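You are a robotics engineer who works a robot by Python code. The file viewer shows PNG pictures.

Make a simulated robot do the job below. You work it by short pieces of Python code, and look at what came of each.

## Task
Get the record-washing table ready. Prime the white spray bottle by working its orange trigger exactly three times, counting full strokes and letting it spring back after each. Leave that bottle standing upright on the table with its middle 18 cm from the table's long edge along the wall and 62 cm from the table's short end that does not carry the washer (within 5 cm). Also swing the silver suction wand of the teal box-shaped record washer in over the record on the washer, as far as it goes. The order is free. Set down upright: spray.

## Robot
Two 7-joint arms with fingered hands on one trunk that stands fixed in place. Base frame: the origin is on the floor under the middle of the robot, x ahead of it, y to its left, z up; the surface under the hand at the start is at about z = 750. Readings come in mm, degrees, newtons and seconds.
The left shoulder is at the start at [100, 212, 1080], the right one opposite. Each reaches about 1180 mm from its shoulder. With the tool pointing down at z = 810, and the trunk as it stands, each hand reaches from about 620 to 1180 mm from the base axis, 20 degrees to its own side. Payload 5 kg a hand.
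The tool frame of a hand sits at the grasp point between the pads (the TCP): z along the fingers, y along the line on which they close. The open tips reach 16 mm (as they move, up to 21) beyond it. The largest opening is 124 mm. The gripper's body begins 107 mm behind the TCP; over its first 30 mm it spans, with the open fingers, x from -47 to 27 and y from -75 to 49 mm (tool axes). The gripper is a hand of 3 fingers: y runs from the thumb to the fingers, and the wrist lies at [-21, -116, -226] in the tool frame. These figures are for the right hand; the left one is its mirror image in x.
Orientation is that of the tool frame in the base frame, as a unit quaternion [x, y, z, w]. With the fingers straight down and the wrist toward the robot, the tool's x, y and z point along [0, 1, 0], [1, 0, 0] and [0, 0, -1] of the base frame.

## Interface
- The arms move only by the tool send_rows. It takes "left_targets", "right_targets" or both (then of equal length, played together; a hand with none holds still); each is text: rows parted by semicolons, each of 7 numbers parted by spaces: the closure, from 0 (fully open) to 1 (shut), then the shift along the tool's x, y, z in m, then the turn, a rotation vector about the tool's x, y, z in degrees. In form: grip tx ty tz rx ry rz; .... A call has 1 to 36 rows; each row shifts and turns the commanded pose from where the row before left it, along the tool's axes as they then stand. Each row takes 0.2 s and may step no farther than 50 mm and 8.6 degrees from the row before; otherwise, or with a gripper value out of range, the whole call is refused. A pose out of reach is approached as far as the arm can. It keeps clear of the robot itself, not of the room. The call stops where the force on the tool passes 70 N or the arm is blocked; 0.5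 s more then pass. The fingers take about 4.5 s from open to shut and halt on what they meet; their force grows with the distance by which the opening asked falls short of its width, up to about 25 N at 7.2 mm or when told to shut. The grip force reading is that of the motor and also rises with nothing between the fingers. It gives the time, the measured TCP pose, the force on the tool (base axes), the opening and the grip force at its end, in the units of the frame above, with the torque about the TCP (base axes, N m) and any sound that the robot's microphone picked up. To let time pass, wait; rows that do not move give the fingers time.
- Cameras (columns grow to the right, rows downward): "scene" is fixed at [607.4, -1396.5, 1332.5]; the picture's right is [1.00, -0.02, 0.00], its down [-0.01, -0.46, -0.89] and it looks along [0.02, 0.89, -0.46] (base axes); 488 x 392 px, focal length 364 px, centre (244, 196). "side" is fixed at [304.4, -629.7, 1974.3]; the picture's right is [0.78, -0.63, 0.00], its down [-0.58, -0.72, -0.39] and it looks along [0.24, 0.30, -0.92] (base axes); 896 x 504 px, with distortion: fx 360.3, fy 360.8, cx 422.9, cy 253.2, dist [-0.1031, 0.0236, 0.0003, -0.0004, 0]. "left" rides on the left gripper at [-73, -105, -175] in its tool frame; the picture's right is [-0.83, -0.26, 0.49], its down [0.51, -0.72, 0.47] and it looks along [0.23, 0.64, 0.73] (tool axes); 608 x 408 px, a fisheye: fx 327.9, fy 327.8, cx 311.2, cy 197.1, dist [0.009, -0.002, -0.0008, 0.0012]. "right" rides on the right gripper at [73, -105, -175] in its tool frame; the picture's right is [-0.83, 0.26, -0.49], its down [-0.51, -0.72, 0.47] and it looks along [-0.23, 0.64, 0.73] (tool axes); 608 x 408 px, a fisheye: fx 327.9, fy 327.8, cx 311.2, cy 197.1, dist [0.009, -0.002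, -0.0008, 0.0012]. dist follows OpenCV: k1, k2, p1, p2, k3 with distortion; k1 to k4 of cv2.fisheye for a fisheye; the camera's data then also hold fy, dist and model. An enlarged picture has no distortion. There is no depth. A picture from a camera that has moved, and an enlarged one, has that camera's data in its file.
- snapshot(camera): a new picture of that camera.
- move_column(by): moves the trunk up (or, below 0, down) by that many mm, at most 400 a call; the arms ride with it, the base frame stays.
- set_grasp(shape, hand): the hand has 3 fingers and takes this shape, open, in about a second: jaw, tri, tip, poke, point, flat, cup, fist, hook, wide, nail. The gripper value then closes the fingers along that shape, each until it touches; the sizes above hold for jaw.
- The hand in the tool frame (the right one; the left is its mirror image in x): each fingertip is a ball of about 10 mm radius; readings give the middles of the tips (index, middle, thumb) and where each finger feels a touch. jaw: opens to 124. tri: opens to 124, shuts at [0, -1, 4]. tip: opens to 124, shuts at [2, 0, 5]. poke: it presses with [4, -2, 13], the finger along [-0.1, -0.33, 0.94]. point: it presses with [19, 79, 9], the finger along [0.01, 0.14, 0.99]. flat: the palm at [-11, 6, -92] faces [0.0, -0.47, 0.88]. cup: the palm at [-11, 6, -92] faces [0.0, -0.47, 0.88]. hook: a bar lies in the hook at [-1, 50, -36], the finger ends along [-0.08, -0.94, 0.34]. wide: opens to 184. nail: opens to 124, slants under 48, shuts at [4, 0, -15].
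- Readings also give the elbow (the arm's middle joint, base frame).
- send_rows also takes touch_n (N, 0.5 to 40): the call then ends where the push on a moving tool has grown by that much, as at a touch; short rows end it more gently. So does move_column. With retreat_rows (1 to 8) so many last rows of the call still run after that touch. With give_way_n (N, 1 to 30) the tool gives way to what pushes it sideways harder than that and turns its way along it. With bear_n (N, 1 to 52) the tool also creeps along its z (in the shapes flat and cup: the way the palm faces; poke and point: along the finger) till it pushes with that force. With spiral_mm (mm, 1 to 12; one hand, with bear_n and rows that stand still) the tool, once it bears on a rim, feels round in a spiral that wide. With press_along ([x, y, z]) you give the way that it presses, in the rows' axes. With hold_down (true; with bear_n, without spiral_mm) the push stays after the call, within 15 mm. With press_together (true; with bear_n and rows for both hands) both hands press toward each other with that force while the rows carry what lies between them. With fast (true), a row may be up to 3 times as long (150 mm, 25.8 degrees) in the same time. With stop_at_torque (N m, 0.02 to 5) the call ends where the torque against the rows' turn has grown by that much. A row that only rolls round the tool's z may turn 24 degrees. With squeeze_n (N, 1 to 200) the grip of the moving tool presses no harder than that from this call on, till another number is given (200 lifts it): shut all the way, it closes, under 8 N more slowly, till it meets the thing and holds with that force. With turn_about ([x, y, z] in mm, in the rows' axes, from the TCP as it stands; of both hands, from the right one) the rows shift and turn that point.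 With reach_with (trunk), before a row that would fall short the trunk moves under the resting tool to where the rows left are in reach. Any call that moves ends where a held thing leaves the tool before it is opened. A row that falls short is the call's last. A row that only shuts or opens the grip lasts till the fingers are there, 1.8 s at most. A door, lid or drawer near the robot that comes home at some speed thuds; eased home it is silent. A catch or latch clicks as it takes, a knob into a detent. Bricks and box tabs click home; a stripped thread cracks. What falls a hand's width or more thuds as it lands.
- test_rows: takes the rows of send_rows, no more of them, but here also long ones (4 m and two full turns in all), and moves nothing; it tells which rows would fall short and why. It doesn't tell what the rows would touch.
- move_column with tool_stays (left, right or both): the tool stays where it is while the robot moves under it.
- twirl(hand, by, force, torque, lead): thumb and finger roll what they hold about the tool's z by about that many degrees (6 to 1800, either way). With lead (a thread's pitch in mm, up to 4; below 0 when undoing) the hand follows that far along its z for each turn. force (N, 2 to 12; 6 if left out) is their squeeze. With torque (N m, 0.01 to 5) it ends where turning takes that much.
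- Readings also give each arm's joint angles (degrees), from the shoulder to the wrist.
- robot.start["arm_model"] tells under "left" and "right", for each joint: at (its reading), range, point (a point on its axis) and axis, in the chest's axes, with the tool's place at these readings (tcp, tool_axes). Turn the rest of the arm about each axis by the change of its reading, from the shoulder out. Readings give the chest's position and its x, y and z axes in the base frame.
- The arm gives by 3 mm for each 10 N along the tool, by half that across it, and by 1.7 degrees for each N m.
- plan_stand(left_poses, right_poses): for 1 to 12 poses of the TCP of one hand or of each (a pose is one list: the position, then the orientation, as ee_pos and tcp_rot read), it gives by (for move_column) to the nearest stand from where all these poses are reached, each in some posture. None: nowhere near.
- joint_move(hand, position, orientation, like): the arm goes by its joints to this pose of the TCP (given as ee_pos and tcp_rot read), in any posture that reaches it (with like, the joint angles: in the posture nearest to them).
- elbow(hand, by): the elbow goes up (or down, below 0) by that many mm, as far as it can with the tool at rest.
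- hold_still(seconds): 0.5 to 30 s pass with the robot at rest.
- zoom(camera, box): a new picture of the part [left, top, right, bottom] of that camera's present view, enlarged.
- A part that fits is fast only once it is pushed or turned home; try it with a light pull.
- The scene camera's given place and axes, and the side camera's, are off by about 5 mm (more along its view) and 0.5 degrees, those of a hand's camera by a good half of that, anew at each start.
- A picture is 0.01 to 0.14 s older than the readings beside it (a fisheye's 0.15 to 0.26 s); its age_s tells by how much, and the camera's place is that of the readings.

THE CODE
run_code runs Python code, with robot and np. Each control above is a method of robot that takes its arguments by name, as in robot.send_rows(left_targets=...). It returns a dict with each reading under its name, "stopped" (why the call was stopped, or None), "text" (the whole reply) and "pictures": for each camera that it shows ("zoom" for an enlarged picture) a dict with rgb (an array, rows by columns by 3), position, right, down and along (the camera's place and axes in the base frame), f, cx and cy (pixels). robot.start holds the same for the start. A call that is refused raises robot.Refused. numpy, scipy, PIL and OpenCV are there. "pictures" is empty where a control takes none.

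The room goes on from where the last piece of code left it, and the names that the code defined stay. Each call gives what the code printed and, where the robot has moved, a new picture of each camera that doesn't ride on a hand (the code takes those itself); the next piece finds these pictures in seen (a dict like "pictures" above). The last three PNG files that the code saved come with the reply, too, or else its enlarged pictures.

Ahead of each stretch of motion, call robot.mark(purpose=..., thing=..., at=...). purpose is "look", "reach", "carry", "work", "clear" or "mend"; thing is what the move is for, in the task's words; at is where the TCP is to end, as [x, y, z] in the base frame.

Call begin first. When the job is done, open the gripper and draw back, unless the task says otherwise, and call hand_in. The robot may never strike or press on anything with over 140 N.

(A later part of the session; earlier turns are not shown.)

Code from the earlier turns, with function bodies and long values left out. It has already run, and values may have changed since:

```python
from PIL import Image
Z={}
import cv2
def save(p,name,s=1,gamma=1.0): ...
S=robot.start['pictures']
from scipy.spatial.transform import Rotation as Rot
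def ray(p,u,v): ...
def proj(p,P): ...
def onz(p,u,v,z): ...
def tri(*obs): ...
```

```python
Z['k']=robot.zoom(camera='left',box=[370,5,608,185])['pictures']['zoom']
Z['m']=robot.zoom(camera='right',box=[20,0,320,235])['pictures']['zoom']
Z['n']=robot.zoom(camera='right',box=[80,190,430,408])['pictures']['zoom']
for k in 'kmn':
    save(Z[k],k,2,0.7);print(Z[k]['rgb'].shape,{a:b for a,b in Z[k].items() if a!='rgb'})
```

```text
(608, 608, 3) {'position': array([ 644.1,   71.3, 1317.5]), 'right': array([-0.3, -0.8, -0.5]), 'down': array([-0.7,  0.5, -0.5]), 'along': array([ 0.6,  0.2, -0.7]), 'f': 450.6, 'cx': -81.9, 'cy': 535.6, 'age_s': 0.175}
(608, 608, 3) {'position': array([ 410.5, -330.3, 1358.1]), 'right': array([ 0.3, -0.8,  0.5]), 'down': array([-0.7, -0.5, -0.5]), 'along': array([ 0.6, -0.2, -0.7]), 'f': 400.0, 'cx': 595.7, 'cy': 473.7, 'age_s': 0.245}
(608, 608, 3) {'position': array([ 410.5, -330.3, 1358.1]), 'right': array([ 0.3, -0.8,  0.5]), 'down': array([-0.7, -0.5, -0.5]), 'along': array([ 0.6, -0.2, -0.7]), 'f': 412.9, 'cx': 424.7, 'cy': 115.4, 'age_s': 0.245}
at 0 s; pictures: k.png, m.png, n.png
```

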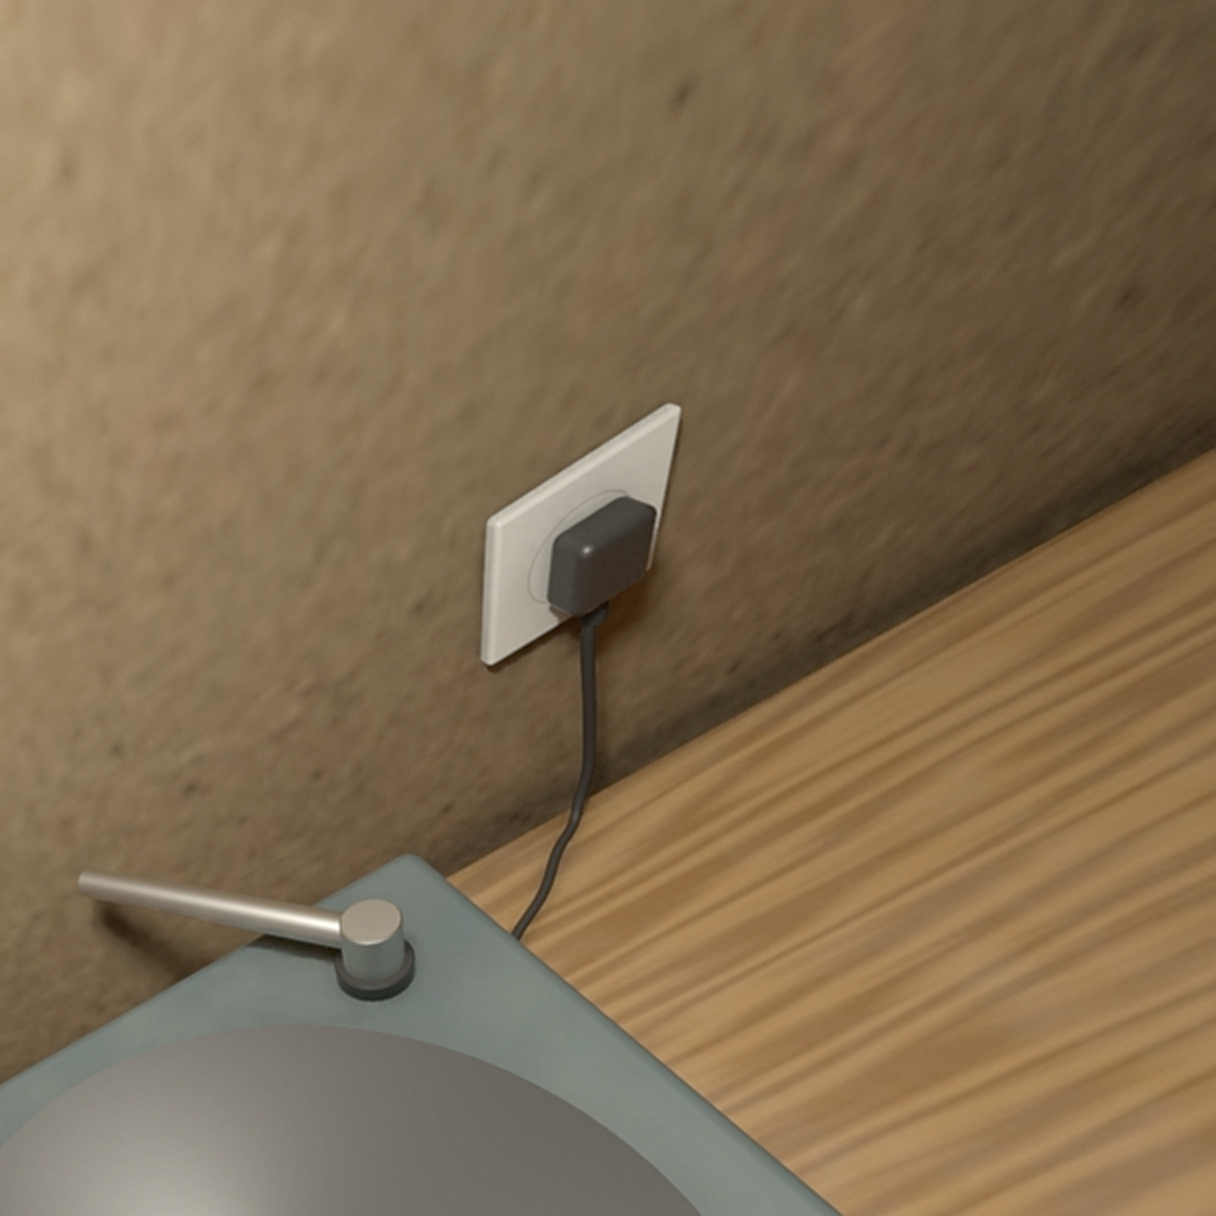

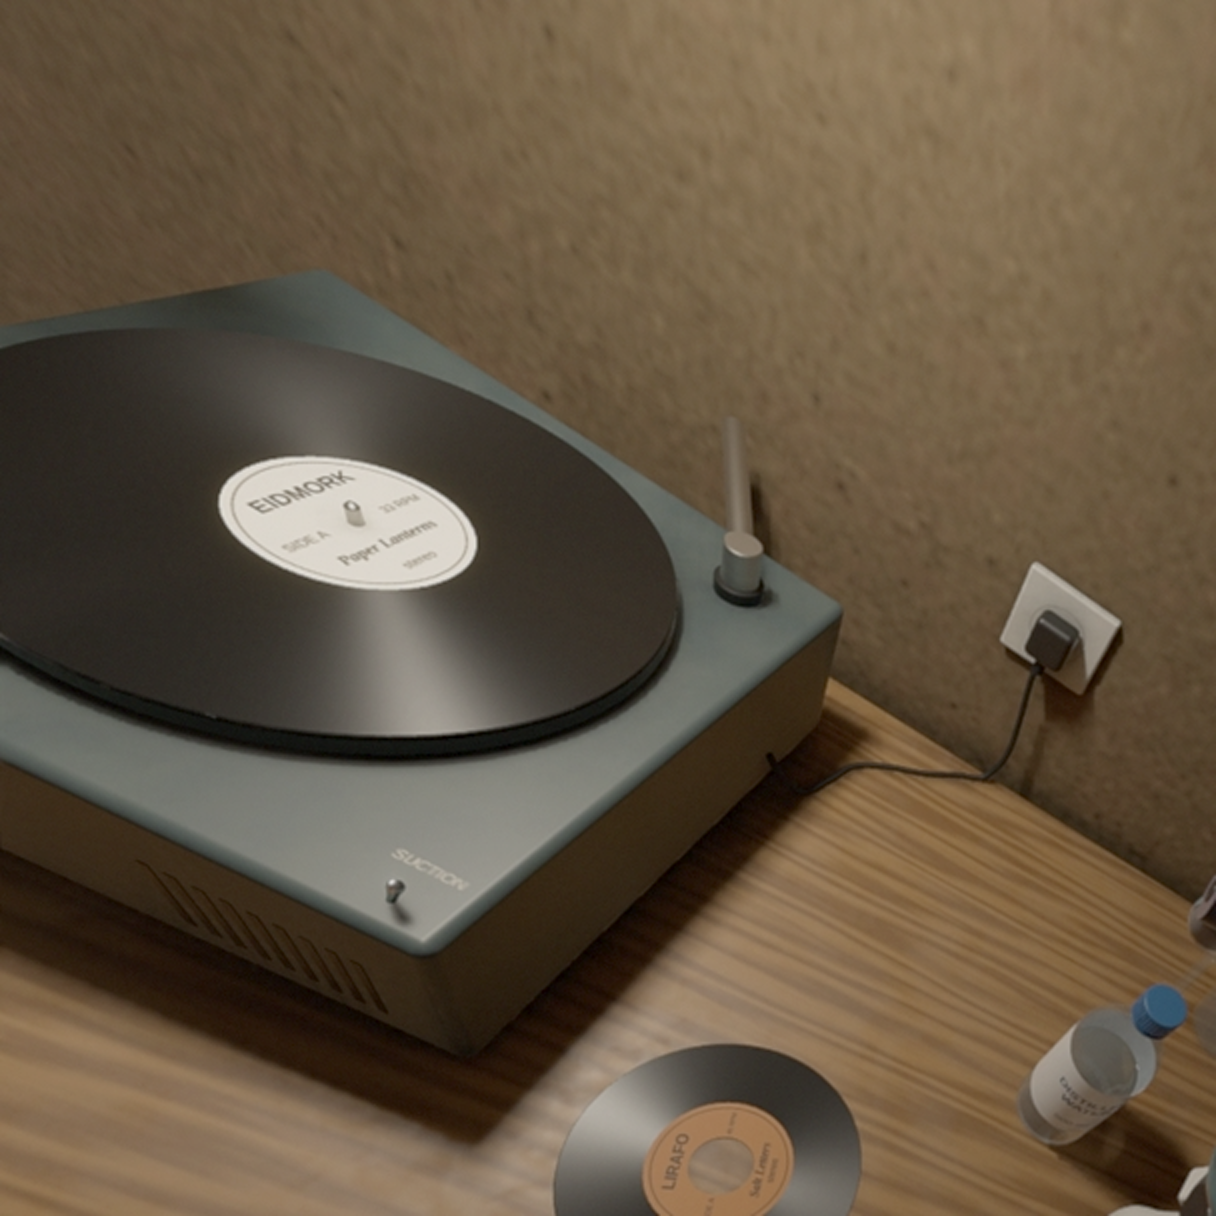

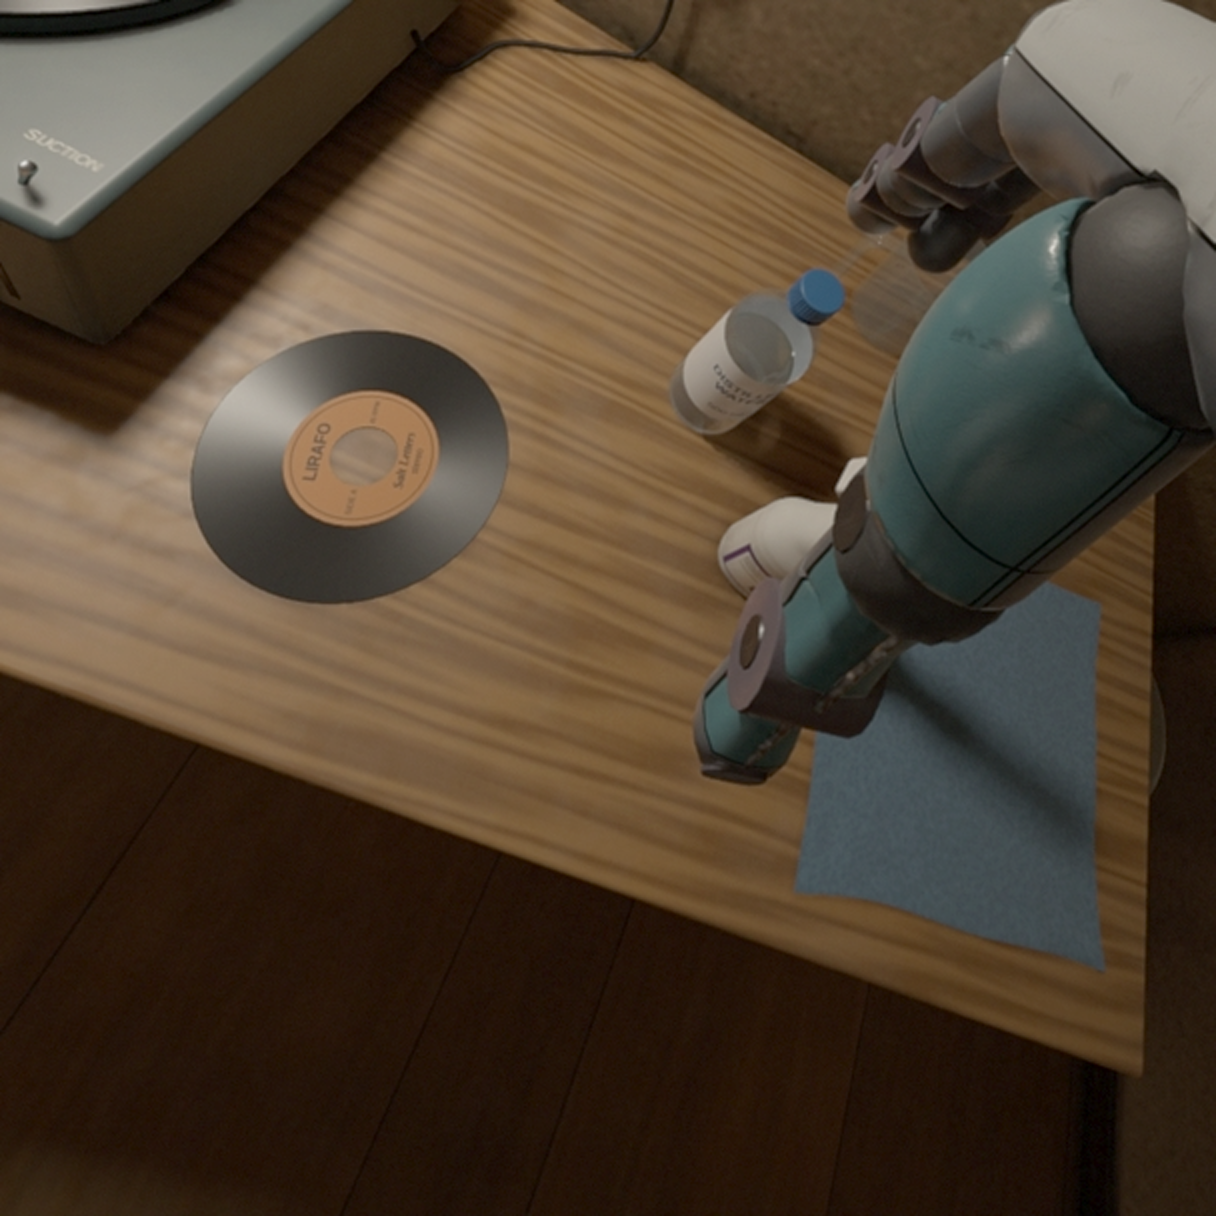

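```python
from scipy.optimize import least_squares
camof={'a':'scene','d':'scene','e':'scene','g':'scene','h':'scene','j':'scene','b':'side','c':'side','f':'side','i':'side','k':'left','m':'right','n':'right'}
for k in Z: Z[k]['cam']=camof[k]
for k in S: S[k]['cam']=k
def o(k,u,v,s=2): 
    p=Z[k] if k in Z else S[k]
    return (p,u/s,v/s)
L={
'tip':[o('d',794,222),o('c',629,130,1),o('k',82,883),o('m',734,423)],
'post':[o('d',621,247),o('c',598,228,1),o('k',371,921),o('m',743,545)],
'spindle':[o('d',367,202),o('c',421.5,219,1),o('m',351,504)],
'wc1':[o('d',722,351),o('c',660,260,1),o('k',411,857),o('m',841,610)],
'wc2':[o('d',62,355),o('c',388,445,1),o('m',427,946),o('n',57,230)],
'wc3':[o('d',606,177),o('c',453,59,1),o('m',320,271),o('left',590,494)],
'switch':[o('d',88,305),o('c',385,416.5,1),o('m',395,885),o('n',27,167)],
'cable':[o('d',560,516),o('c',599,353,1),o('m',770,756),o('n',414,33)],
'cap':[o('e',929,106),o('b',350,101,1),o('n',822,290)],
'single':[o('e',278,535),o('n',363,455)],
'cl1':[o('h',263,129),o('i',277,295,1.5),o('n',796,891)],
'cl2':[o('h',759,95),o('i',502,58,1.5)],
'cl3':[o('h',866,487),o('i',763,312,1.5),o('n',1101,604)],
'cl4':[o('h',210,545),o('i',542,583,1.5),o('n',1104,970)],
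't1':[o('h',59,647),o('i',537,683,1.5),o('n',1142,1072)],
't2':[o('j',809,616),o('i',1076,136,1.5)],
'sock1':[o('c',802,235,1),o('k',493,522),o('m',1036,565),o('d',949,274)],
'sock2':[o('c',858,287,1),o('k',675,407),o('m',1119,623)],
'ridge1':[o('e',408,257),o('f',741,447,1.5)],
'ridge2':[o('e',470,141),o('f',624,259,1.5)],
}
cams=['scene','side','left','right']
def corr(p,x):
    q=dict(p);Rc=np.stack([p['right'],p['down'],p['along']],1)
    R2=Rc@Rot.from_rotvec(np.radians(x[3:])).as_matrix()
    q['position']=p['position']+Rc@x[:3];q['right'],q['down'],q['along']=R2.T
    return q
def BA(L,extra=None):
    names=list(L)
    X0=np.concatenate([np.zeros(24)]+[tri(*L[n])[0] for n in names])
    def res(X):
        r=[];P={}
        for i,c in enumerate(cams):
            s=np.array([5,5,8,.5,.5,.5])*(1 if i<2 else .55)*0.7
            r+=list(X[6*i:6*i+6]/s)
        for j,n in enumerate(names):
            P[n]=X[24+3*j:27+3*j]
            for p,u,v in L[n]:
                i=cams.index(p['cam']);oo,d=ray(corr(p,X[6*i:6*i+6]),u,v)
                r+=list(np.cross(P[n]-oo,d)/1.0)
        r+=[(P['t1'][2]-750)/4,(P['t2'][2]-P['t1'][2])/1,(P['single'][2]-1-P['t1'][2])/1,(P['wc1'][2]-P['wc2'][2])/1.5,(P['wc1'][2]-P['wc3'][2])/1.5]
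        if extra: r+=extra(X,P)
        return np.array(r)
    s=least_squares(res,X0,loss='soft_l1')
    C={c:s.x[6*i:6*i+6] for i,c in enumerate(cams)}
    return C
C=BA(L)
def cc(p): return corr(p,C[p['cam']])
def T(*obs): return tri(*[(cc(p),u,v) for p,u,v in obs])
for c in C: print(c,np.round(C[c],2).tolist())
for n in L: print(n,T(*L[n]))
st=robot.start
def tips(st,h):
    R=Rot.from_quat(st[h+'_tcp_rot']).as_matrix()
    return np.array(st[h+'_ee_pos'])+np.array(st[h+'_fingertips'])@R.T
def zoom(cam,box,key=None):
    p=robot.zoom(camera=cam,box=[int(b) for b in box])['pictures']['zoom'];p['cam']=cam
    if key: Z[key]=p
    return p
def overlay(p,pts,name,s=2,gamma=0.6,rad=None):
    im=(255*(p['rgb']/255.)**gamma).astype(np.uint8)
    im=cv2.resize(im,None,fx=s,fy=s,interpolation=cv2.INTER_CUBIC)
    q=cc(p)
    for P,uv in zip(pts,proj(q,np.array(pts))):
        if np.abs(uv).max()>5000: continue
        c=tuple(int(round(a*s)) for a in uv)
        cv2.circle(im,c,2,(255,0,0),-1)
        if rad: cv2.circle(im,c,int(rad*s*p['f']/((P-q['position'])@q['along'])),(0,255,0),1)
    Image.fromarray(im).save(name+'.png')
allt=np.vstack([tips(st,'left'),tips(st,'right')])
overlay(zoom('scene',[160,0,300,112],'o'),allt,'o',rad=10)
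overlay(zoom('side',[310,50,460,134],'p'),allt,'p',1.5,rad=10)
overlay(zoom('side',[335,195,485,279],'q'),allt,'q',1.5,rad=10)
```

```text
scene [-0.62, 2.75, 1.12, -0.34, 0.02, 0.21]
side [-0.1, -0.06, 5.36, 0.02, -0.12, -0.24]
left [0.14, 0.92, 1.41, -0.07, -0.01, -0.03]
right [1.76, -1.02, -3.52, 0.17, 0.22, 0.17]
tip (array([1004.1,   22.5,  931.4]), [0.6, 1.2, 0.7, 1.2])
post (array([882.3, -63.5, 941.9]), [0.4, 0.2, 0.4, 0.2])
spindle (array([747. ,  70.9, 932.5]), [0.5, 0.3, 0.4])
wc1 (array([ 933.3, -114.6,  895.8]), [0.5, 0.8, 0.5, 0.7])
wc2 (array([ 562.5, -112.4,  897.5]), [2.5, 1.3, 1.6, 0.6])
wc3 (array([933.6, 260.2, 897.1]), [1.0, 1.7, 1.4, 0.7])
switch (array([575. , -93.7, 919.6]), [0.1, 0.3, 0.3, 0.1])
cable (array([ 848. , -120.5,  798.5]), [0.4, 0.7, 0.3, 0.2])
cap (array([ 717.1, -458.3,  951.2]), [0.1, 0.5, 0.4])
single (array([ 567.4, -267.2,  751.4]), [0.2, 0.2])
cl1 (array([ 437.7, -642.2,  753. ]), [0.4, 0.2, 0.7])
cl2 (array([ 695.3, -619.6,  753. ]), [0.3, 0.3])
cl3 (array([ 714.6, -879.9,  752.3]), [0.5, 0.8, 0.3])
cl4 (array([ 457.5, -903.4,  753.4]), [0.2, 0.3, 0.2])
t1 (array([ 410.7, -945.4,  750.9]), [1.0, 1.1, 0.5])
t2 (array([1003.3, -945.6,  750.7]), [0.3, 0.3])
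sock1 (array([1022.4, -218.7,  971.9]), [1.5, 1.1, 0.7, 2.3])
sock2 (array([1023.1, -299.7,  971.5]), [0.8, 0.6, 1.0])
ridge1 (array([ 604.4, -593.7,  976.5]), [0.3, 0.3])
ridge2 (array([ 617.2, -528.6,  973.1]), [0.0, 0.0])
at 0 s; pictures: o.png, p.png, q.png
```

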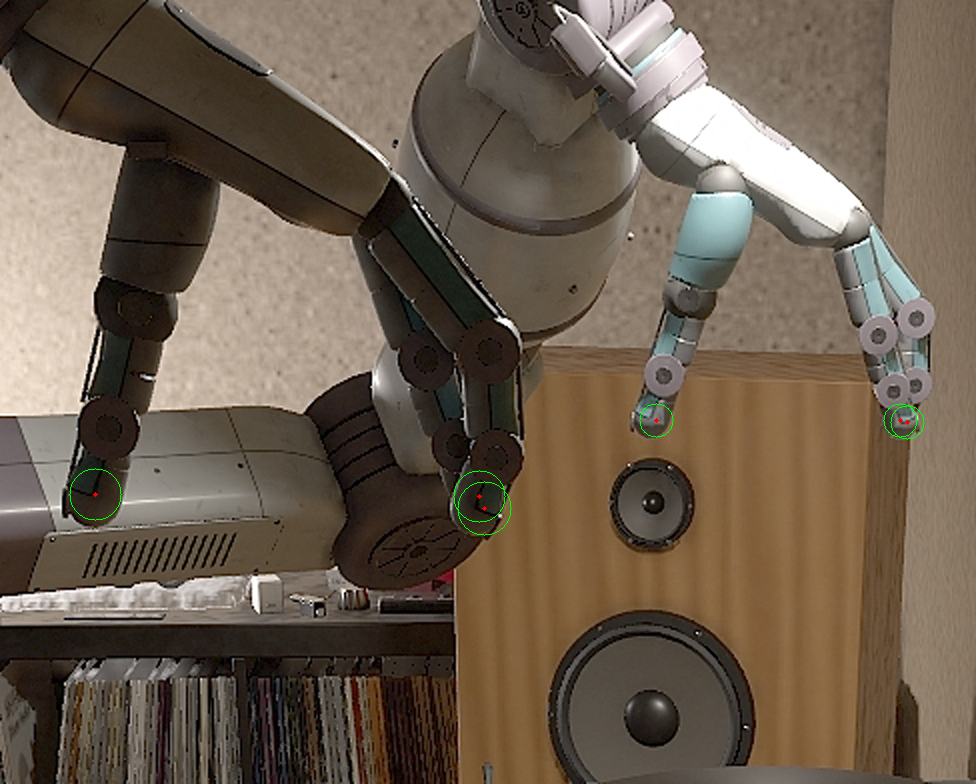

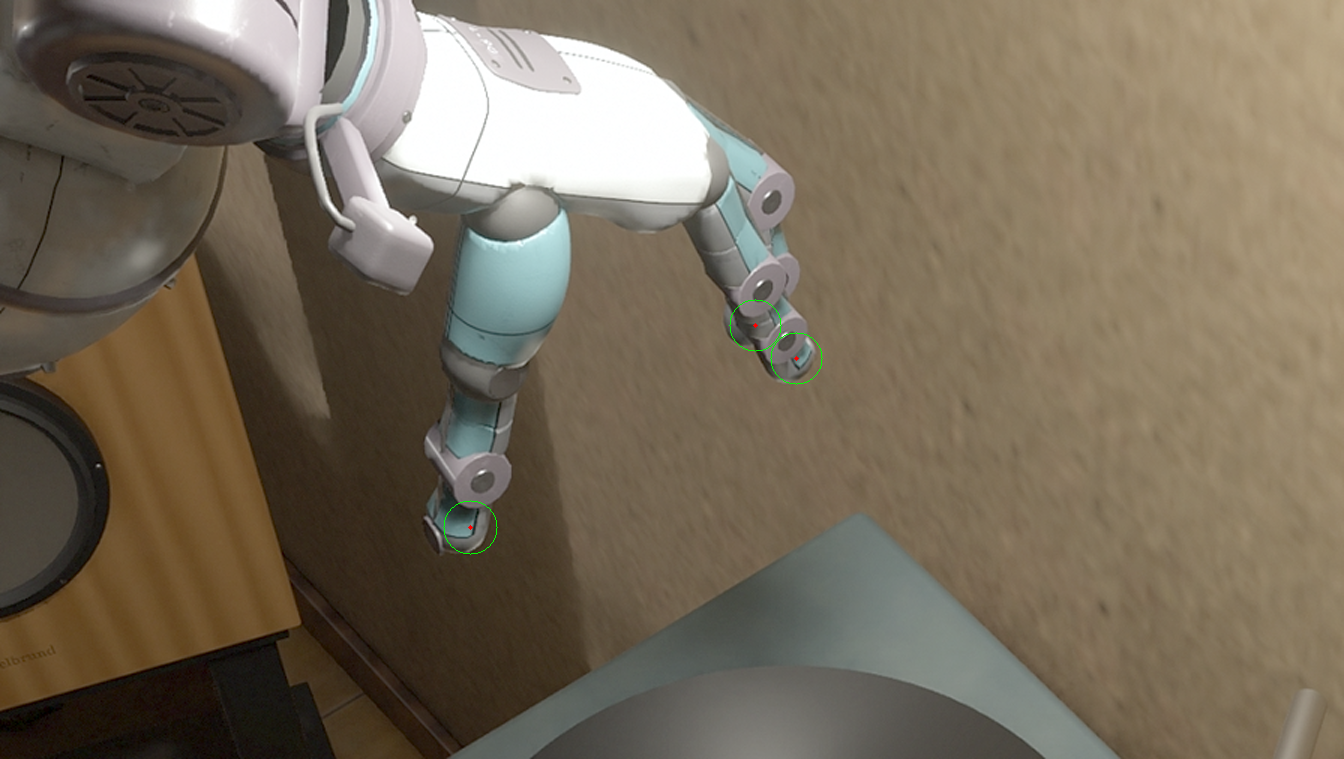

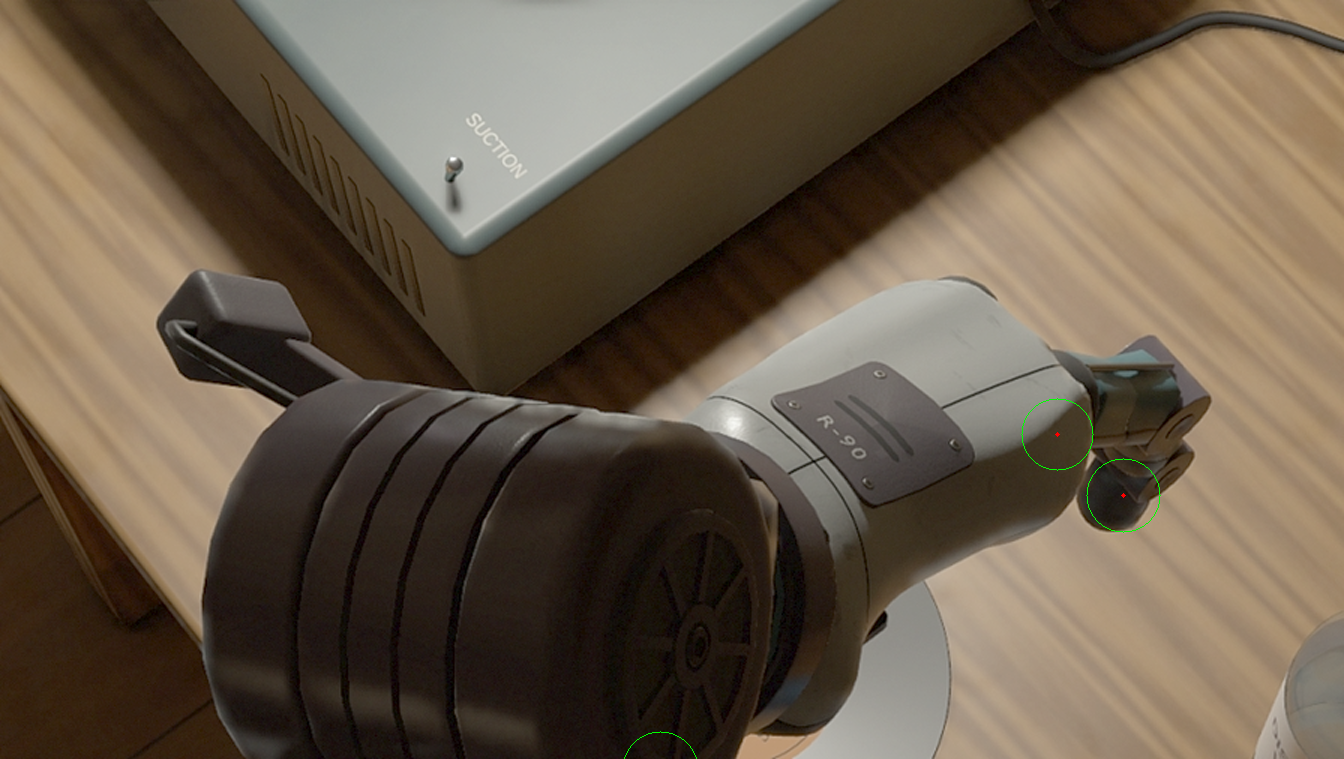

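```python
def crop(p,box,s,name,gamma=0.55):
    im=p['rgb'][box[1]:box[3],box[0]:box[2]]
    im=(255*(im/255.)**gamma).astype(np.uint8)
    im=cv2.resize(im,None,fx=s,fy=s,interpolation=cv2.INTER_CUBIC)
    Image.fromarray(im).save(name+'.png')
p=zoom('side',[455,292,535,337],'r');save(p,'r',1.5,0.6)
p=zoom('scene',[215,160,265,200],'s');save(p,'s',2.5,0.5)
```

```text
at 0 s; pictures: r.png, s.png
```

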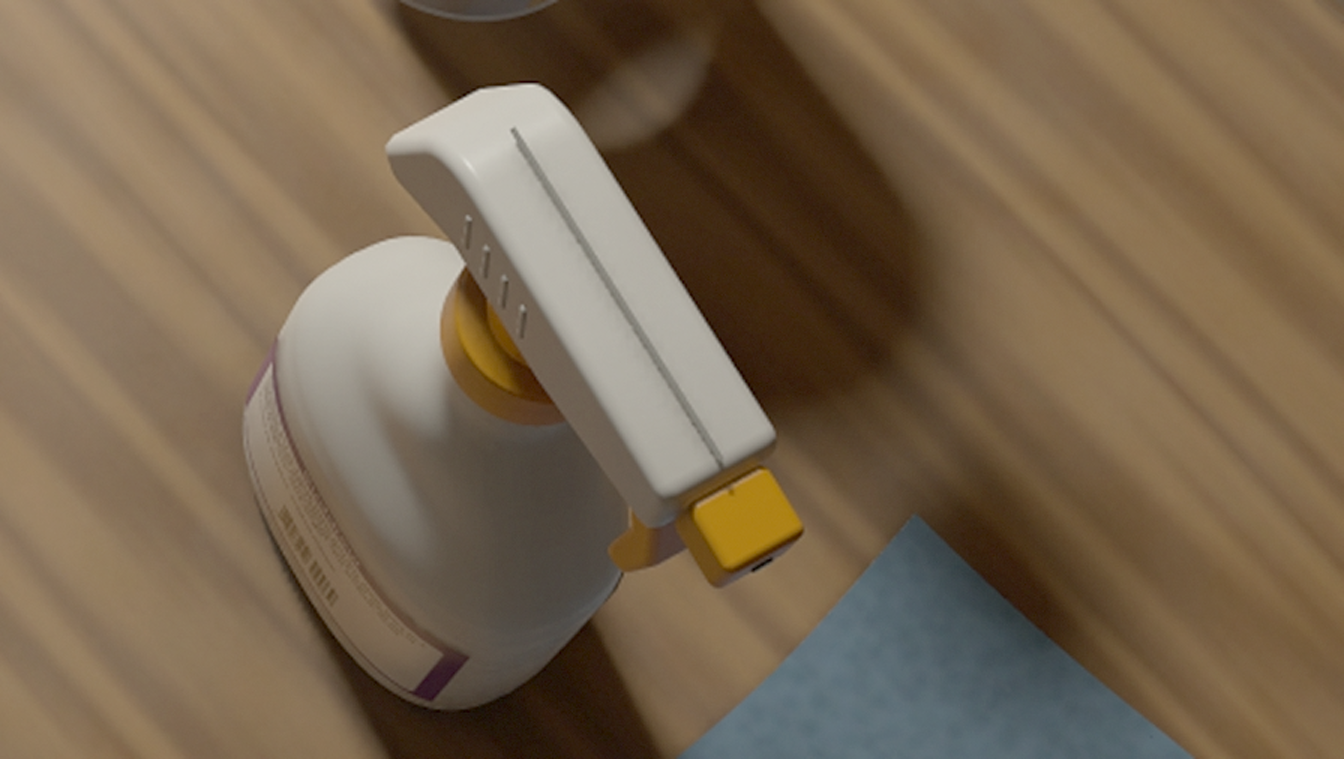

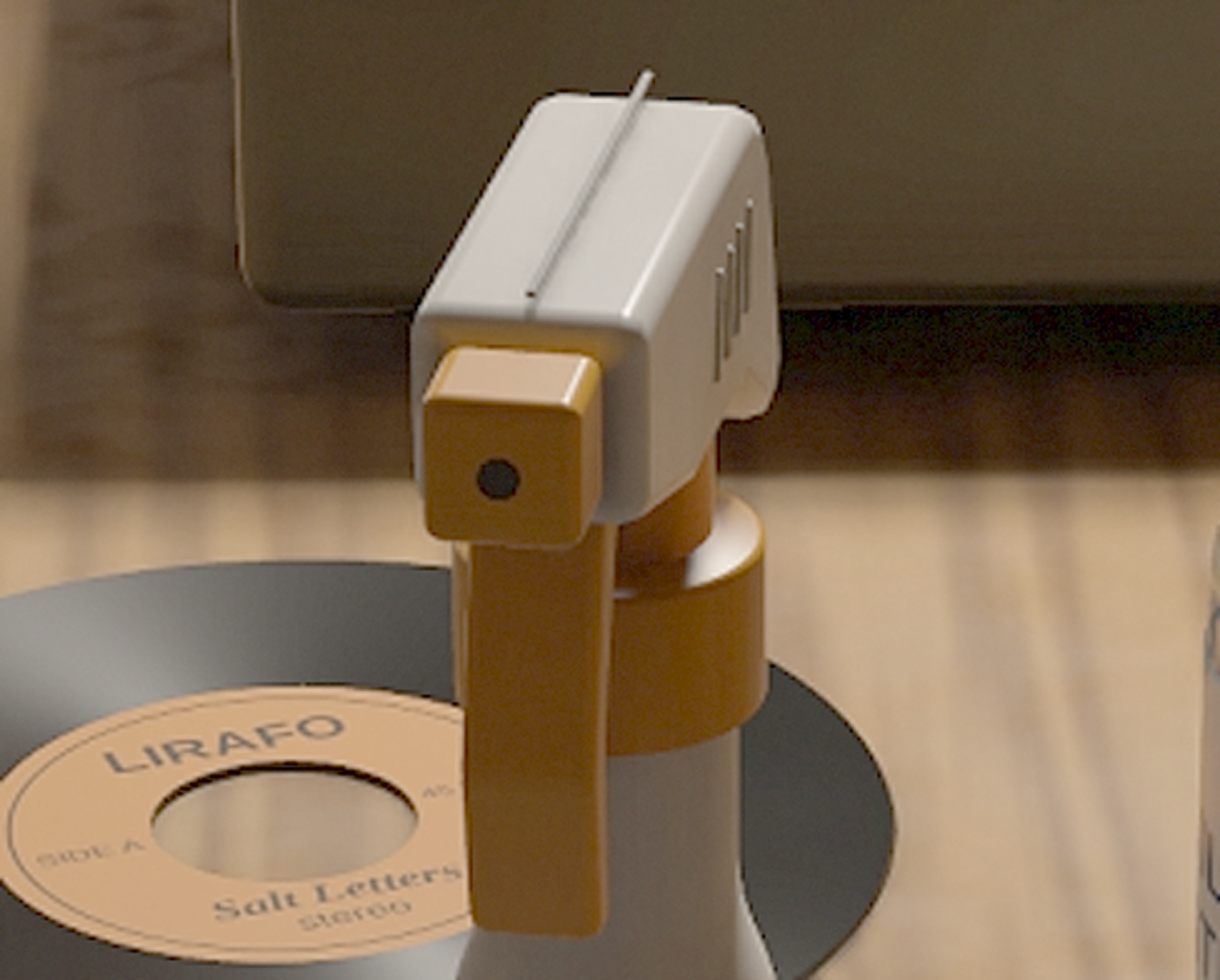

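```python
r1=T(o('s',531,294,2.5),o('r',723,467,1.5));r2=T(o('s',650,73,2.5),o('r',514,129,1.5))
print(r1,r2)
fw=r1[0]-r2[0];fw[2]=0;fw/=np.linalg.norm(fw);sd=np.cross([0,0,1],fw)
print(fw*100,sd*100,np.degrees(np.arctan2(fw[1],fw[0])))
print('nozzle hole',T(o('s',498,480,2.5),o('r',763,565,1.5)))
print('trig tip left',T(o('s',474,930,2.5),o('r',622,569,1.5)))
print('head front top left',T(o('s',420,318,2.5),o('r',667,497,1.5)))
print('head front top right',T(o('s',643,328,2.5),o('r',775,437,1.5)))
print('label corner top',T(o('g',342,373),o('r',469,657,1.5)))
print('label corner bot',T(o('g',346,573),o('r',433,702,1.5)))
def onplane(ob,P0,n):
    oo,d=ray(cc(ob[0]),ob[1],ob[2]);return oo+d*((P0-oo)@n)/(d@n)
P0=r1[0].copy();P0[2]=0
def loc(P): return np.array([(P-P0)@fw,(P-P0)@sd,P[2]])
for nm,ob,s in [('tail',o('r',388,150,1.5),-12),('top rear',o('r',465,165,1.5),-12),('bottom mid',o('r',465,262,1.5),-12),('bottom front',o('r',650,527,1.5),-12),('trig back',o('r',609,552,1.5),-7),('trig bend back',o('r',630,528,1.5),-7),('trig tip',o('r',622,569,1.5),-7),('trig fr',o('r',648,560,1.5),-7),('trig fr',o('r',652,530,1.5),-7)]:
    print(nm,loc(onplane(ob,P0+sd*s,sd)))
# collar fit: top circle & bottom circle
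def fitc(obs,x0):
    def res(x): return [np.linalg.norm(onz(cc(p),u,v,x[2])[:2]-x[:2])-x[3] for p,u,v in obs]
    s=least_squares(res,x0);return s.x,s.fun
x,f=fitc([o('s',610,756,2.5),o('s',680,748,2.5),o('s',740,726,2.5),o('s',767,695,2.5),o('s',455,690,2.5),o('r',441,330,1.5),o('r',455,378,1.5),o('r',490,413,1.5),o('r',540,425,1.5)],[612,-553,915,16]);print(x,f,loc(x[:3]))
x,f=fitc([o('s',615,600,2.5),o('s',690,591,2.5),o('s',745,568,2.5),o('s',764,540,2.5),o('s',455,545,2.5),o('r',455,318,1.5),o('r',470,362,1.5),o('r',505,391,1.5),o('r',545,401,1.5)],[612,-553,935,16]);print(x,f,loc(x[:3]))
Pn=x[:3]
for nm,ob in [('neck R',o('s',740,740,2.5)),('neck R low',o('s',742,880,2.5)),('sh R',o('g',548,100)),('sh R2',o('g',581,210)),('sh L',o('g',324,270)),('bot R',o('g',580,520)),('bot L',o('g',328,570))]:
    print(nm,loc(onplane(ob,Pn,np.array([0,1,0]))))
print('base front',loc(onz(cc(Z['g']),440/2,641/2,751)))
print('label rear corner',loc(T(o('r',277,340,1.5),o('n',750,543))[0]))
print('jug', onz(cc(Z['b']),550,186,752), onz(cc(Z['j']),234/2,60/2,752))
```

```text
(array([ 604.3, -593.7,  976.5]), [0.4, 0.4]) (array([ 617.3, -528. ,  973. ]), [0.0, 0.0])
[-19.5 -98.1   0. ] [ 98.1 -19.5   0. ] -101.25967704022436
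nozzle hole (array([ 601.3, -609.7,  964. ]), [0.0, 0.0])
trig tip left (array([ 598.1, -593.3,  905.8]), [0.1, 0.1])
head front top left (array([ 593.8, -591.4,  973.2]), [0.1, 0.1])
head front top right (array([ 615.4, -595.4,  973.5]), [0.3, 0.3])
label corner top (array([ 588.9, -584.2,  814.7]), [0.4, 0.4])
label corner bot (array([ 589. , -584.4,  765.5]), [0.2, 0.2])
tail [-79.6 -12.  938.1]
top rear [-64.7 -12.  977.2]
bottom mid [-54.9 -12.  944.1]
bottom front [  1.5 -12.  959.1]
trig back [ -2.7  -7.  907.8]
trig bend back [ -2.7  -7.  928.8]
trig tip [  1.2  -7.  909.6]
trig fr [  3.5  -7.  928.1]
trig fr [  0.5  -7.  940.8]
[ 612.6 -552.4  913.2   16.6] [ 0.  -0.1  0.1  0.   0.  -0.  -0.   0.1 -0.1] [-42.1   0.1 913.2]
[ 612.4 -551.9  930.9   16.6] [-0.2  0.1  0.2 -0.1 -0.3 -0.2  0.4  0.2 -0.1] [-42.6  -0.2 930.9]
neck R [-45.3  13.3 906.3]
neck R low [-45.3  13.5 889.5]
sh R [-46.5  19.3 860.2]
sh R2 [-47.8  26.1 833.8]
sh L [-37.3 -26.9 820. ]
bot R [-47.9  26.3 755.9]
bot L [-37.1 -27.5 743.8]
base front [ -5.6   3.4 751. ]
label rear corner [-77.5 -17.9 814.2]
jug [ 877.8 -591.2  752. ] [ 878.5 -591.   752. ]
at 0 s; pictures: none, as the robot has not moved
```

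```python
p=zoom('scene',[275,100,345,156],'t');save(p,'t',2.5,0.6)
p=zoom('scene',[232,98,312,162],'u');save(p,'u',2.5,0.6)
save(S['side'],'side',1.5,0.5)
for z in (1400,1500,1600): print(z,onz(cc(S['side']),390,30,z),onz(cc(S['side']),350,10,z),onz(cc(S['side']),431,8,z))
```

```text
1400 [ 762.9   68.3 1400. ] [ 733.1  201.2 1400. ] [ 898.    74.8 1400. ]
1500 [ 682.6  -54.  1500. ] [ 658.1   55.6 1500. ] [ 794.   -48.6 1500. ]
1600 [ 602.3 -176.3 1600. ] [ 583.  -90. 1600.] [ 689.9 -172.1 1600. ]
at 0 s; pictures: t.png, u.png, side.png
```

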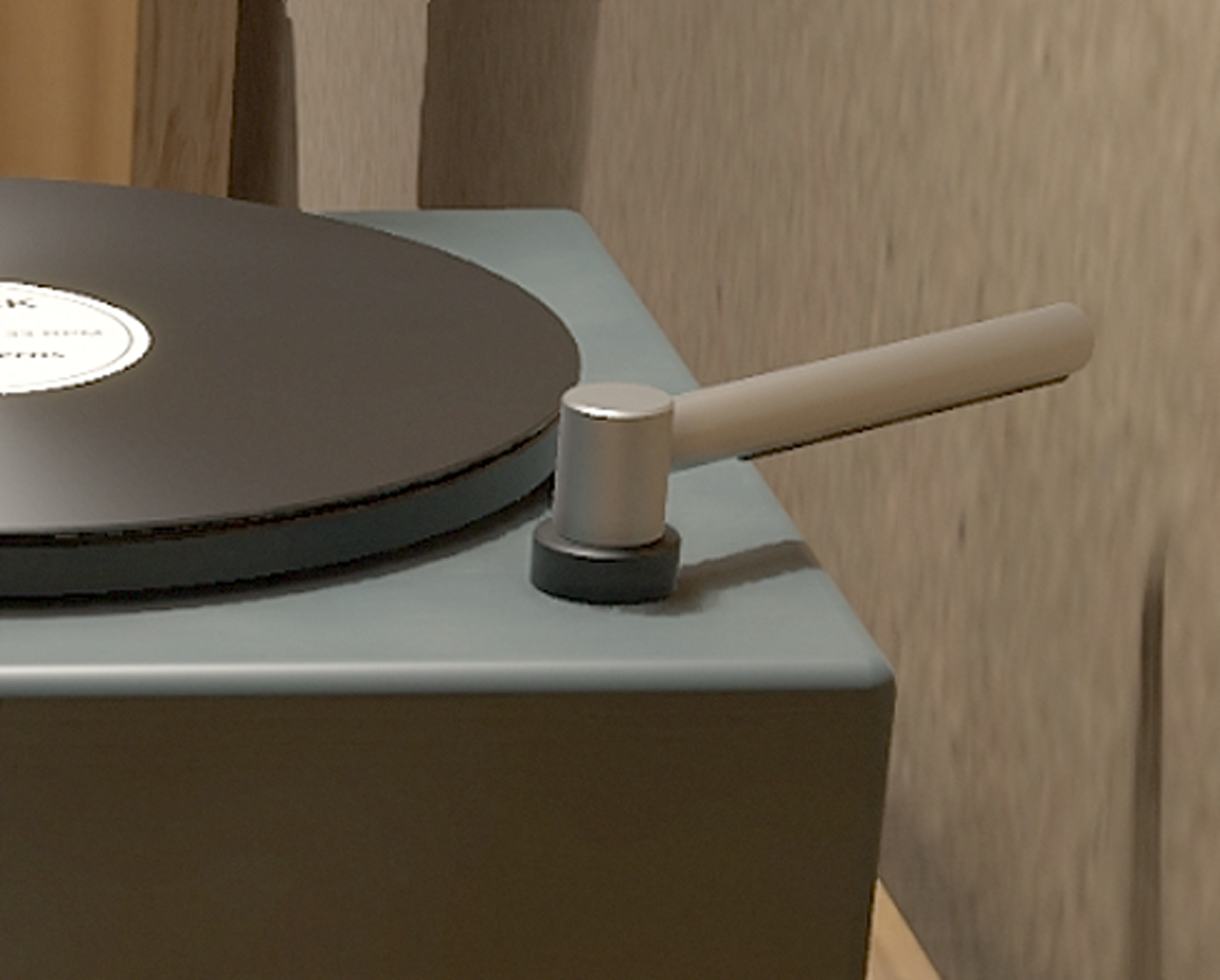

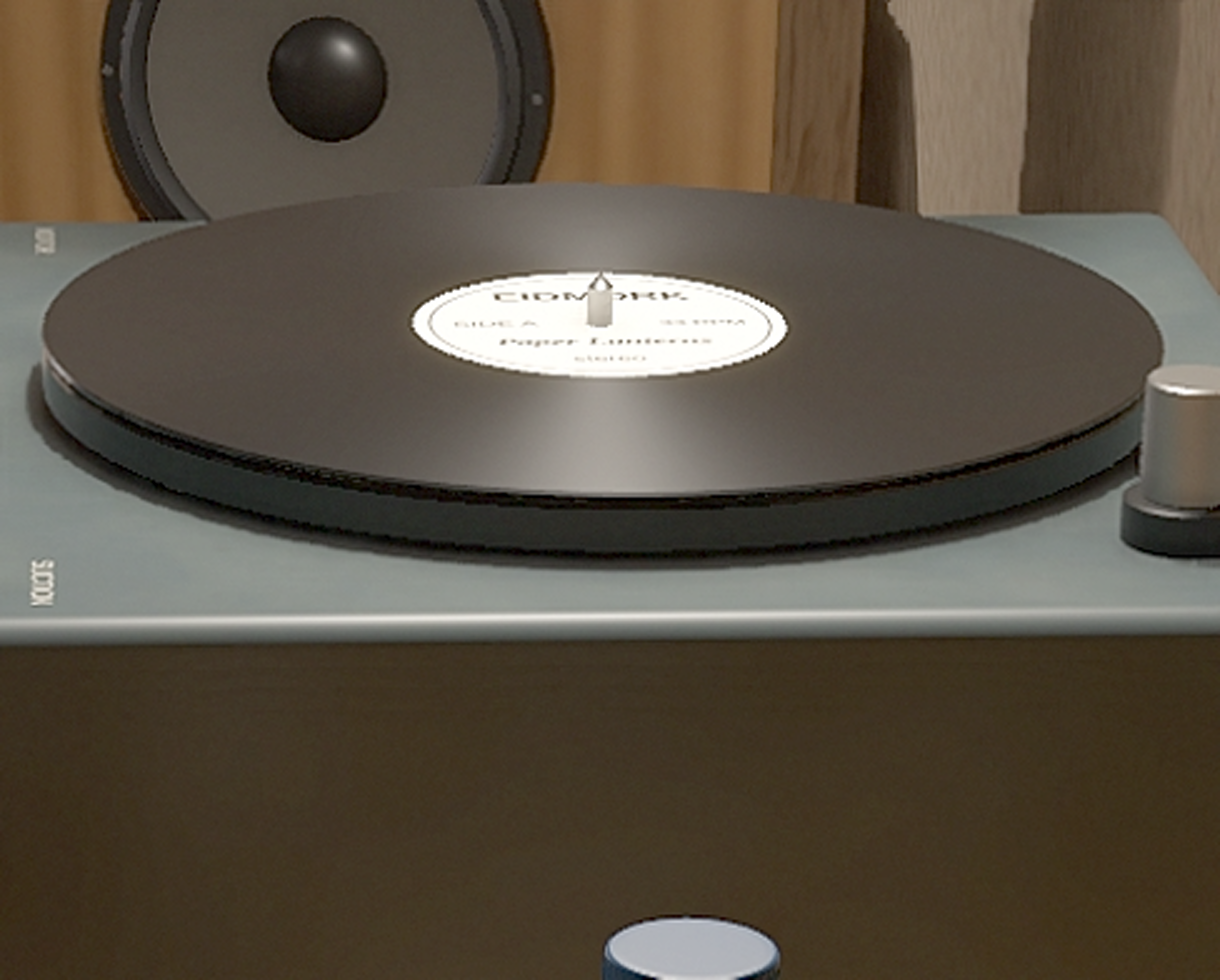

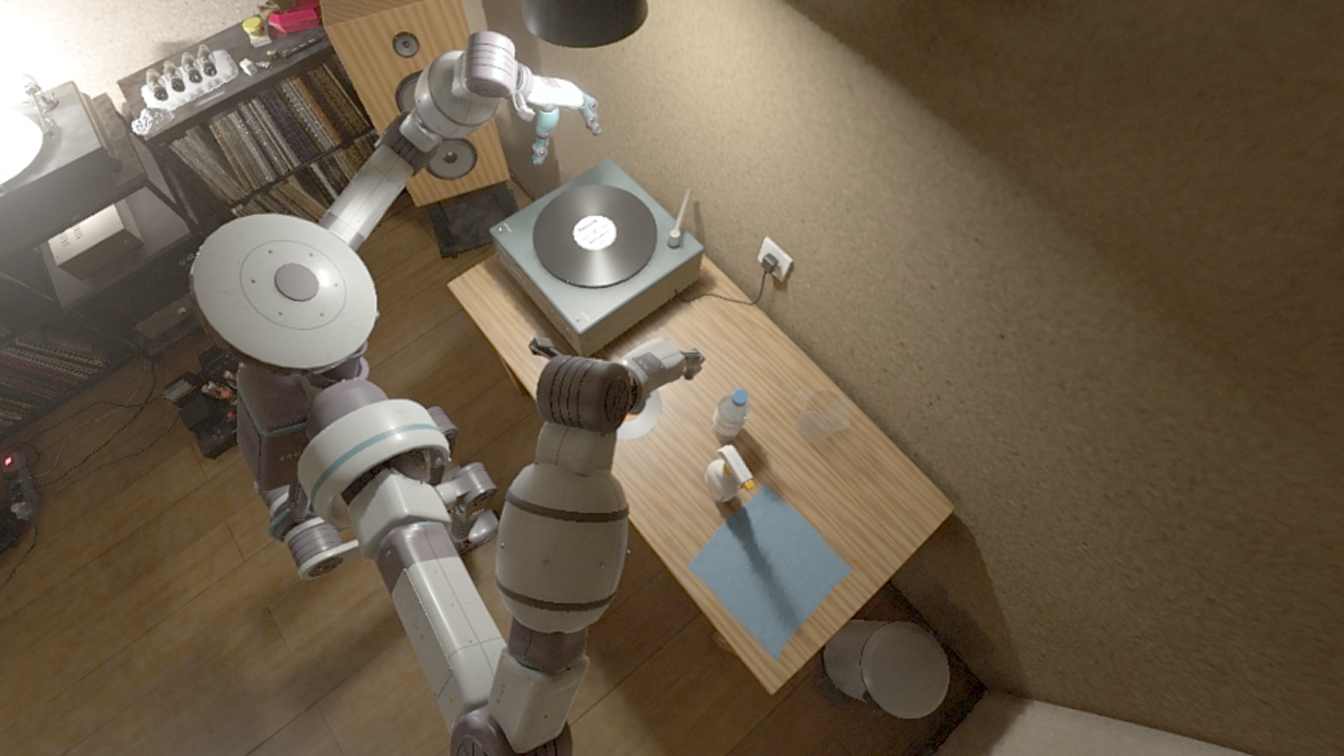

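```python
x,f=fitc([o('u',42,340,2.5),o('u',600,182,2.5),o('u',600,494,2.5),o('u',1165,345,2.5),o('c',284,225,1),o('c',420,118,1),o('c',561,230,1),o('c',422,343,1)],[747,70,918,150]);print('record',x,f)
post=T(*L['post'])[0];tip=T(*L['tip'])[0];wd=tip-post;wd[2]=0;print(np.linalg.norm(wd));wd/=np.linalg.norm(wd);wn=np.cross([0,0,1],wd)
print(np.degrees(np.arctan2(wd[1],wd[0])))
for ob in [o('t',700,428,2.5),o('t',900,381,2.5),o('t',1070,340,2.5),o('t',900,342,2.5),o('t',900,421,2.5)]: print(onplane(ob,post,wn))
from scipy.spatial.transform import Slerp
from scipy.interpolate import CubicSpline,PchipInterpolator
def pose(h,s=None):
    s=s or st
    return np.array(s[h+'_ee_pos'],float),Rot.from_quat(s[h+'_tcp_rot'])
def torows(p0,R0,Ps,Rs,gs):
    out=[];p,R=p0,R0
    for q,Q,g in zip(Ps,Rs,gs):
        t=R.inv().apply(q-p)/1000;r=np.degrees((R.inv()*Q).as_rotvec())
        out.append('%.4f %.5f %.5f %.5f %.3f %.3f %.3f'%(g,*t,*r));p,R=q,Q
    return '; '.join(out)
def ease(n,a=0.25):
    t=(np.arange(n)+.5)/n;v=np.minimum(1,np.minimum(t,1-t)/a+0.15);return np.cumsum(v)/v.sum()
def bez(pts,u):
    pts=np.array(pts,float);tt=np.linspace(0,1,400);from math import comb
    n=len(pts)-1;B=sum(comb(n,i)*(tt**i*(1-tt)**(n-i))[:,None]*pts[i] for i in range(n+1))
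    s=np.r_[0,np.cumsum(np.linalg.norm(np.diff(B,axis=0),axis=1))];s/=s[-1]
    return np.stack([np.interp(u,s,B[:,k]) for k in range(3)],1)
def slerp(R0,R1,u): return Slerp([0,1],Rot.concatenate([R0,R1]))(np.clip(u,0,1))
def frame(y,z):
    z=np.array(z,float);z/=np.linalg.norm(z);y=np.array(y,float);y-=z*(y@z);y/=np.linalg.norm(y)
    return Rot.from_matrix(np.stack([np.cross(y,z),y,z],1))
def Rz(a): return Rot.from_euler('z',a,degrees=True)
def steps(rows):
    a=np.array([[float(x) for x in r.split()] for r in rows.split(';')])
    return len(a),np.linalg.norm(a[:,1:4],axis=1).max()*1000,np.linalg.norm(a[:,4:],axis=1).max()
a=np.radians(25)
RL=Rz(-10)*frame([np.cos(a),0,np.sin(a)],[np.sin(a),0,-np.cos(a)])
def arcp(r,ang,z): return np.array([post[0]+r*np.cos(np.radians(ang)),post[1]+r*np.sin(np.radians(ang)),z])
p0,R0=pose('left')
Ps=[arcp(95,15,1000),arcp(95,15,935)]+[arcp(95,k,935) for k in (45,75,105,135)]
print(Ps[0],Ps[1]+RL.apply([21,-116,-226]))
print(robot.test_rows(left_targets=torows(p0,R0,Ps,[RL]*6,[0]*6))['text'])
```

```text
record [747.9  72.3 918.7 151. ] [-0.3  0.7  0.9 -1.1  0.1 -0.3  0.7 -0.8]
149.09730637648985
35.227256527290656
[903.6 -48.5 930.4]
[955.7 -11.7 929.9]
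[1001.9   20.9  929.6]
[954.6 -12.5 938.9]
[956.8 -10.9 920.5]
[ 974.1  -39.  1000. ] [ 780.1   16.6 1090.8]
every row is in reach
left fingertips at the last pose, as now bent (base frame): [[879.0, -16.0, 962.0], [884.0, 9.0, 961.0], [752.0, 16.0, 903.0]]
at 0 s; pictures: scene, side
```

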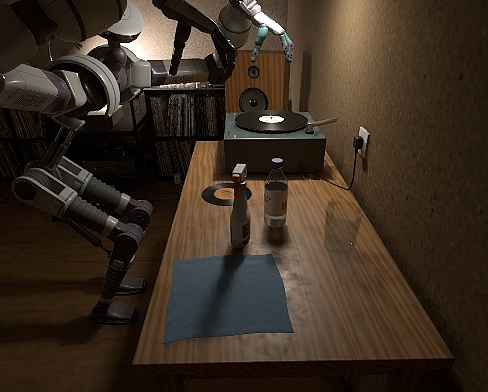

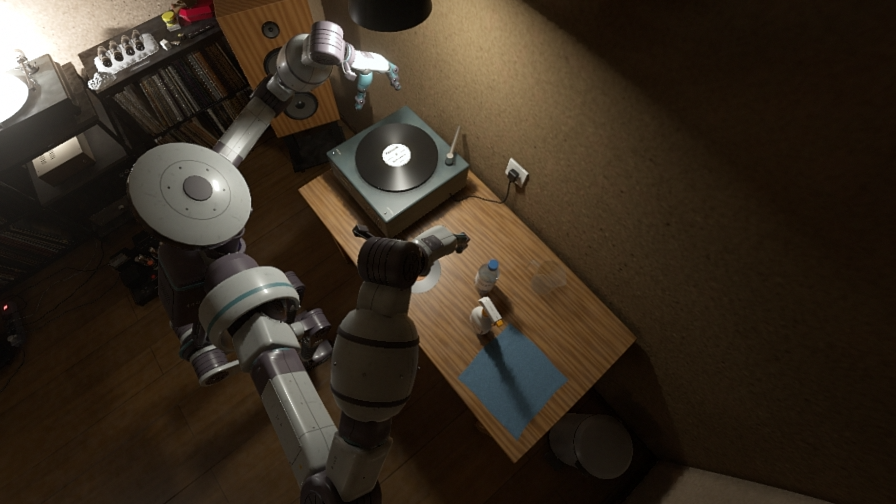

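```python
robot.mark(purpose='reach',thing='silver suction wand',at=[972,-38,938])
st=robot.set_grasp(shape='poke',hand='left');print(st['text'])
overlay(zoom('scene',[210,0,310,80]),tips(st,'left'),'o',rad=10)
```

```text
time_s: 1.6
left_ee_pos: [749.1, 144.4, 1141.0]
left_tcp_rot: [0.707, 0.708, 0.0, 0.0]
left_force: [-0.7, 0.2, -0.2]
left_moment: [-0.02, 0.03, -0.01]
left_opening: 0.0
left_grip_force: 0.1
left_shape: poke
left_fingertips: [[-5.1, -3.6, 0.9], [13.3, -4.4, -51.0], [-22.9, 7.2, -43.1]]
left_joint angles: [119.8, 34.2, -42.4, 106.7, 58.8, -115.1, 50.2]
left_elbow: [508.4, 462.6, 1058.7]
right_ee_pos: [515.8, -403.9, 1183.0]
right_tcp_rot: [0.707, 0.707, 0.0, 0.0]
right_force: [0.6, -0.2, 0.4]
right_moment: [-0.03, 0.02, 0.0]
right_opening: 123.7
right_grip_force: 0.1
right_shape: jaw
right_fingertips: [[9.1, 70.5, 4.3], [-15.4, 72.8, 4.8], [0.6, -72.1, 1.5]]
right_joint angles: [57.2, 105.3, 19.0, 124.4, -76.7, 83.6, -141.7]
right_elbow: [82.2, -670.6, 1220.0]
trunk travel left (down, up): [-269.0, 295.0]
chest position: [84.7, -1.1, 1091.5]
chest axes: [[0.8044, 0.0, -0.5941], [0.0, 1.0, 0.0], [0.5941, 0.0, 0.8044]]
at 2 s; pictures: scene, side, o.png
```

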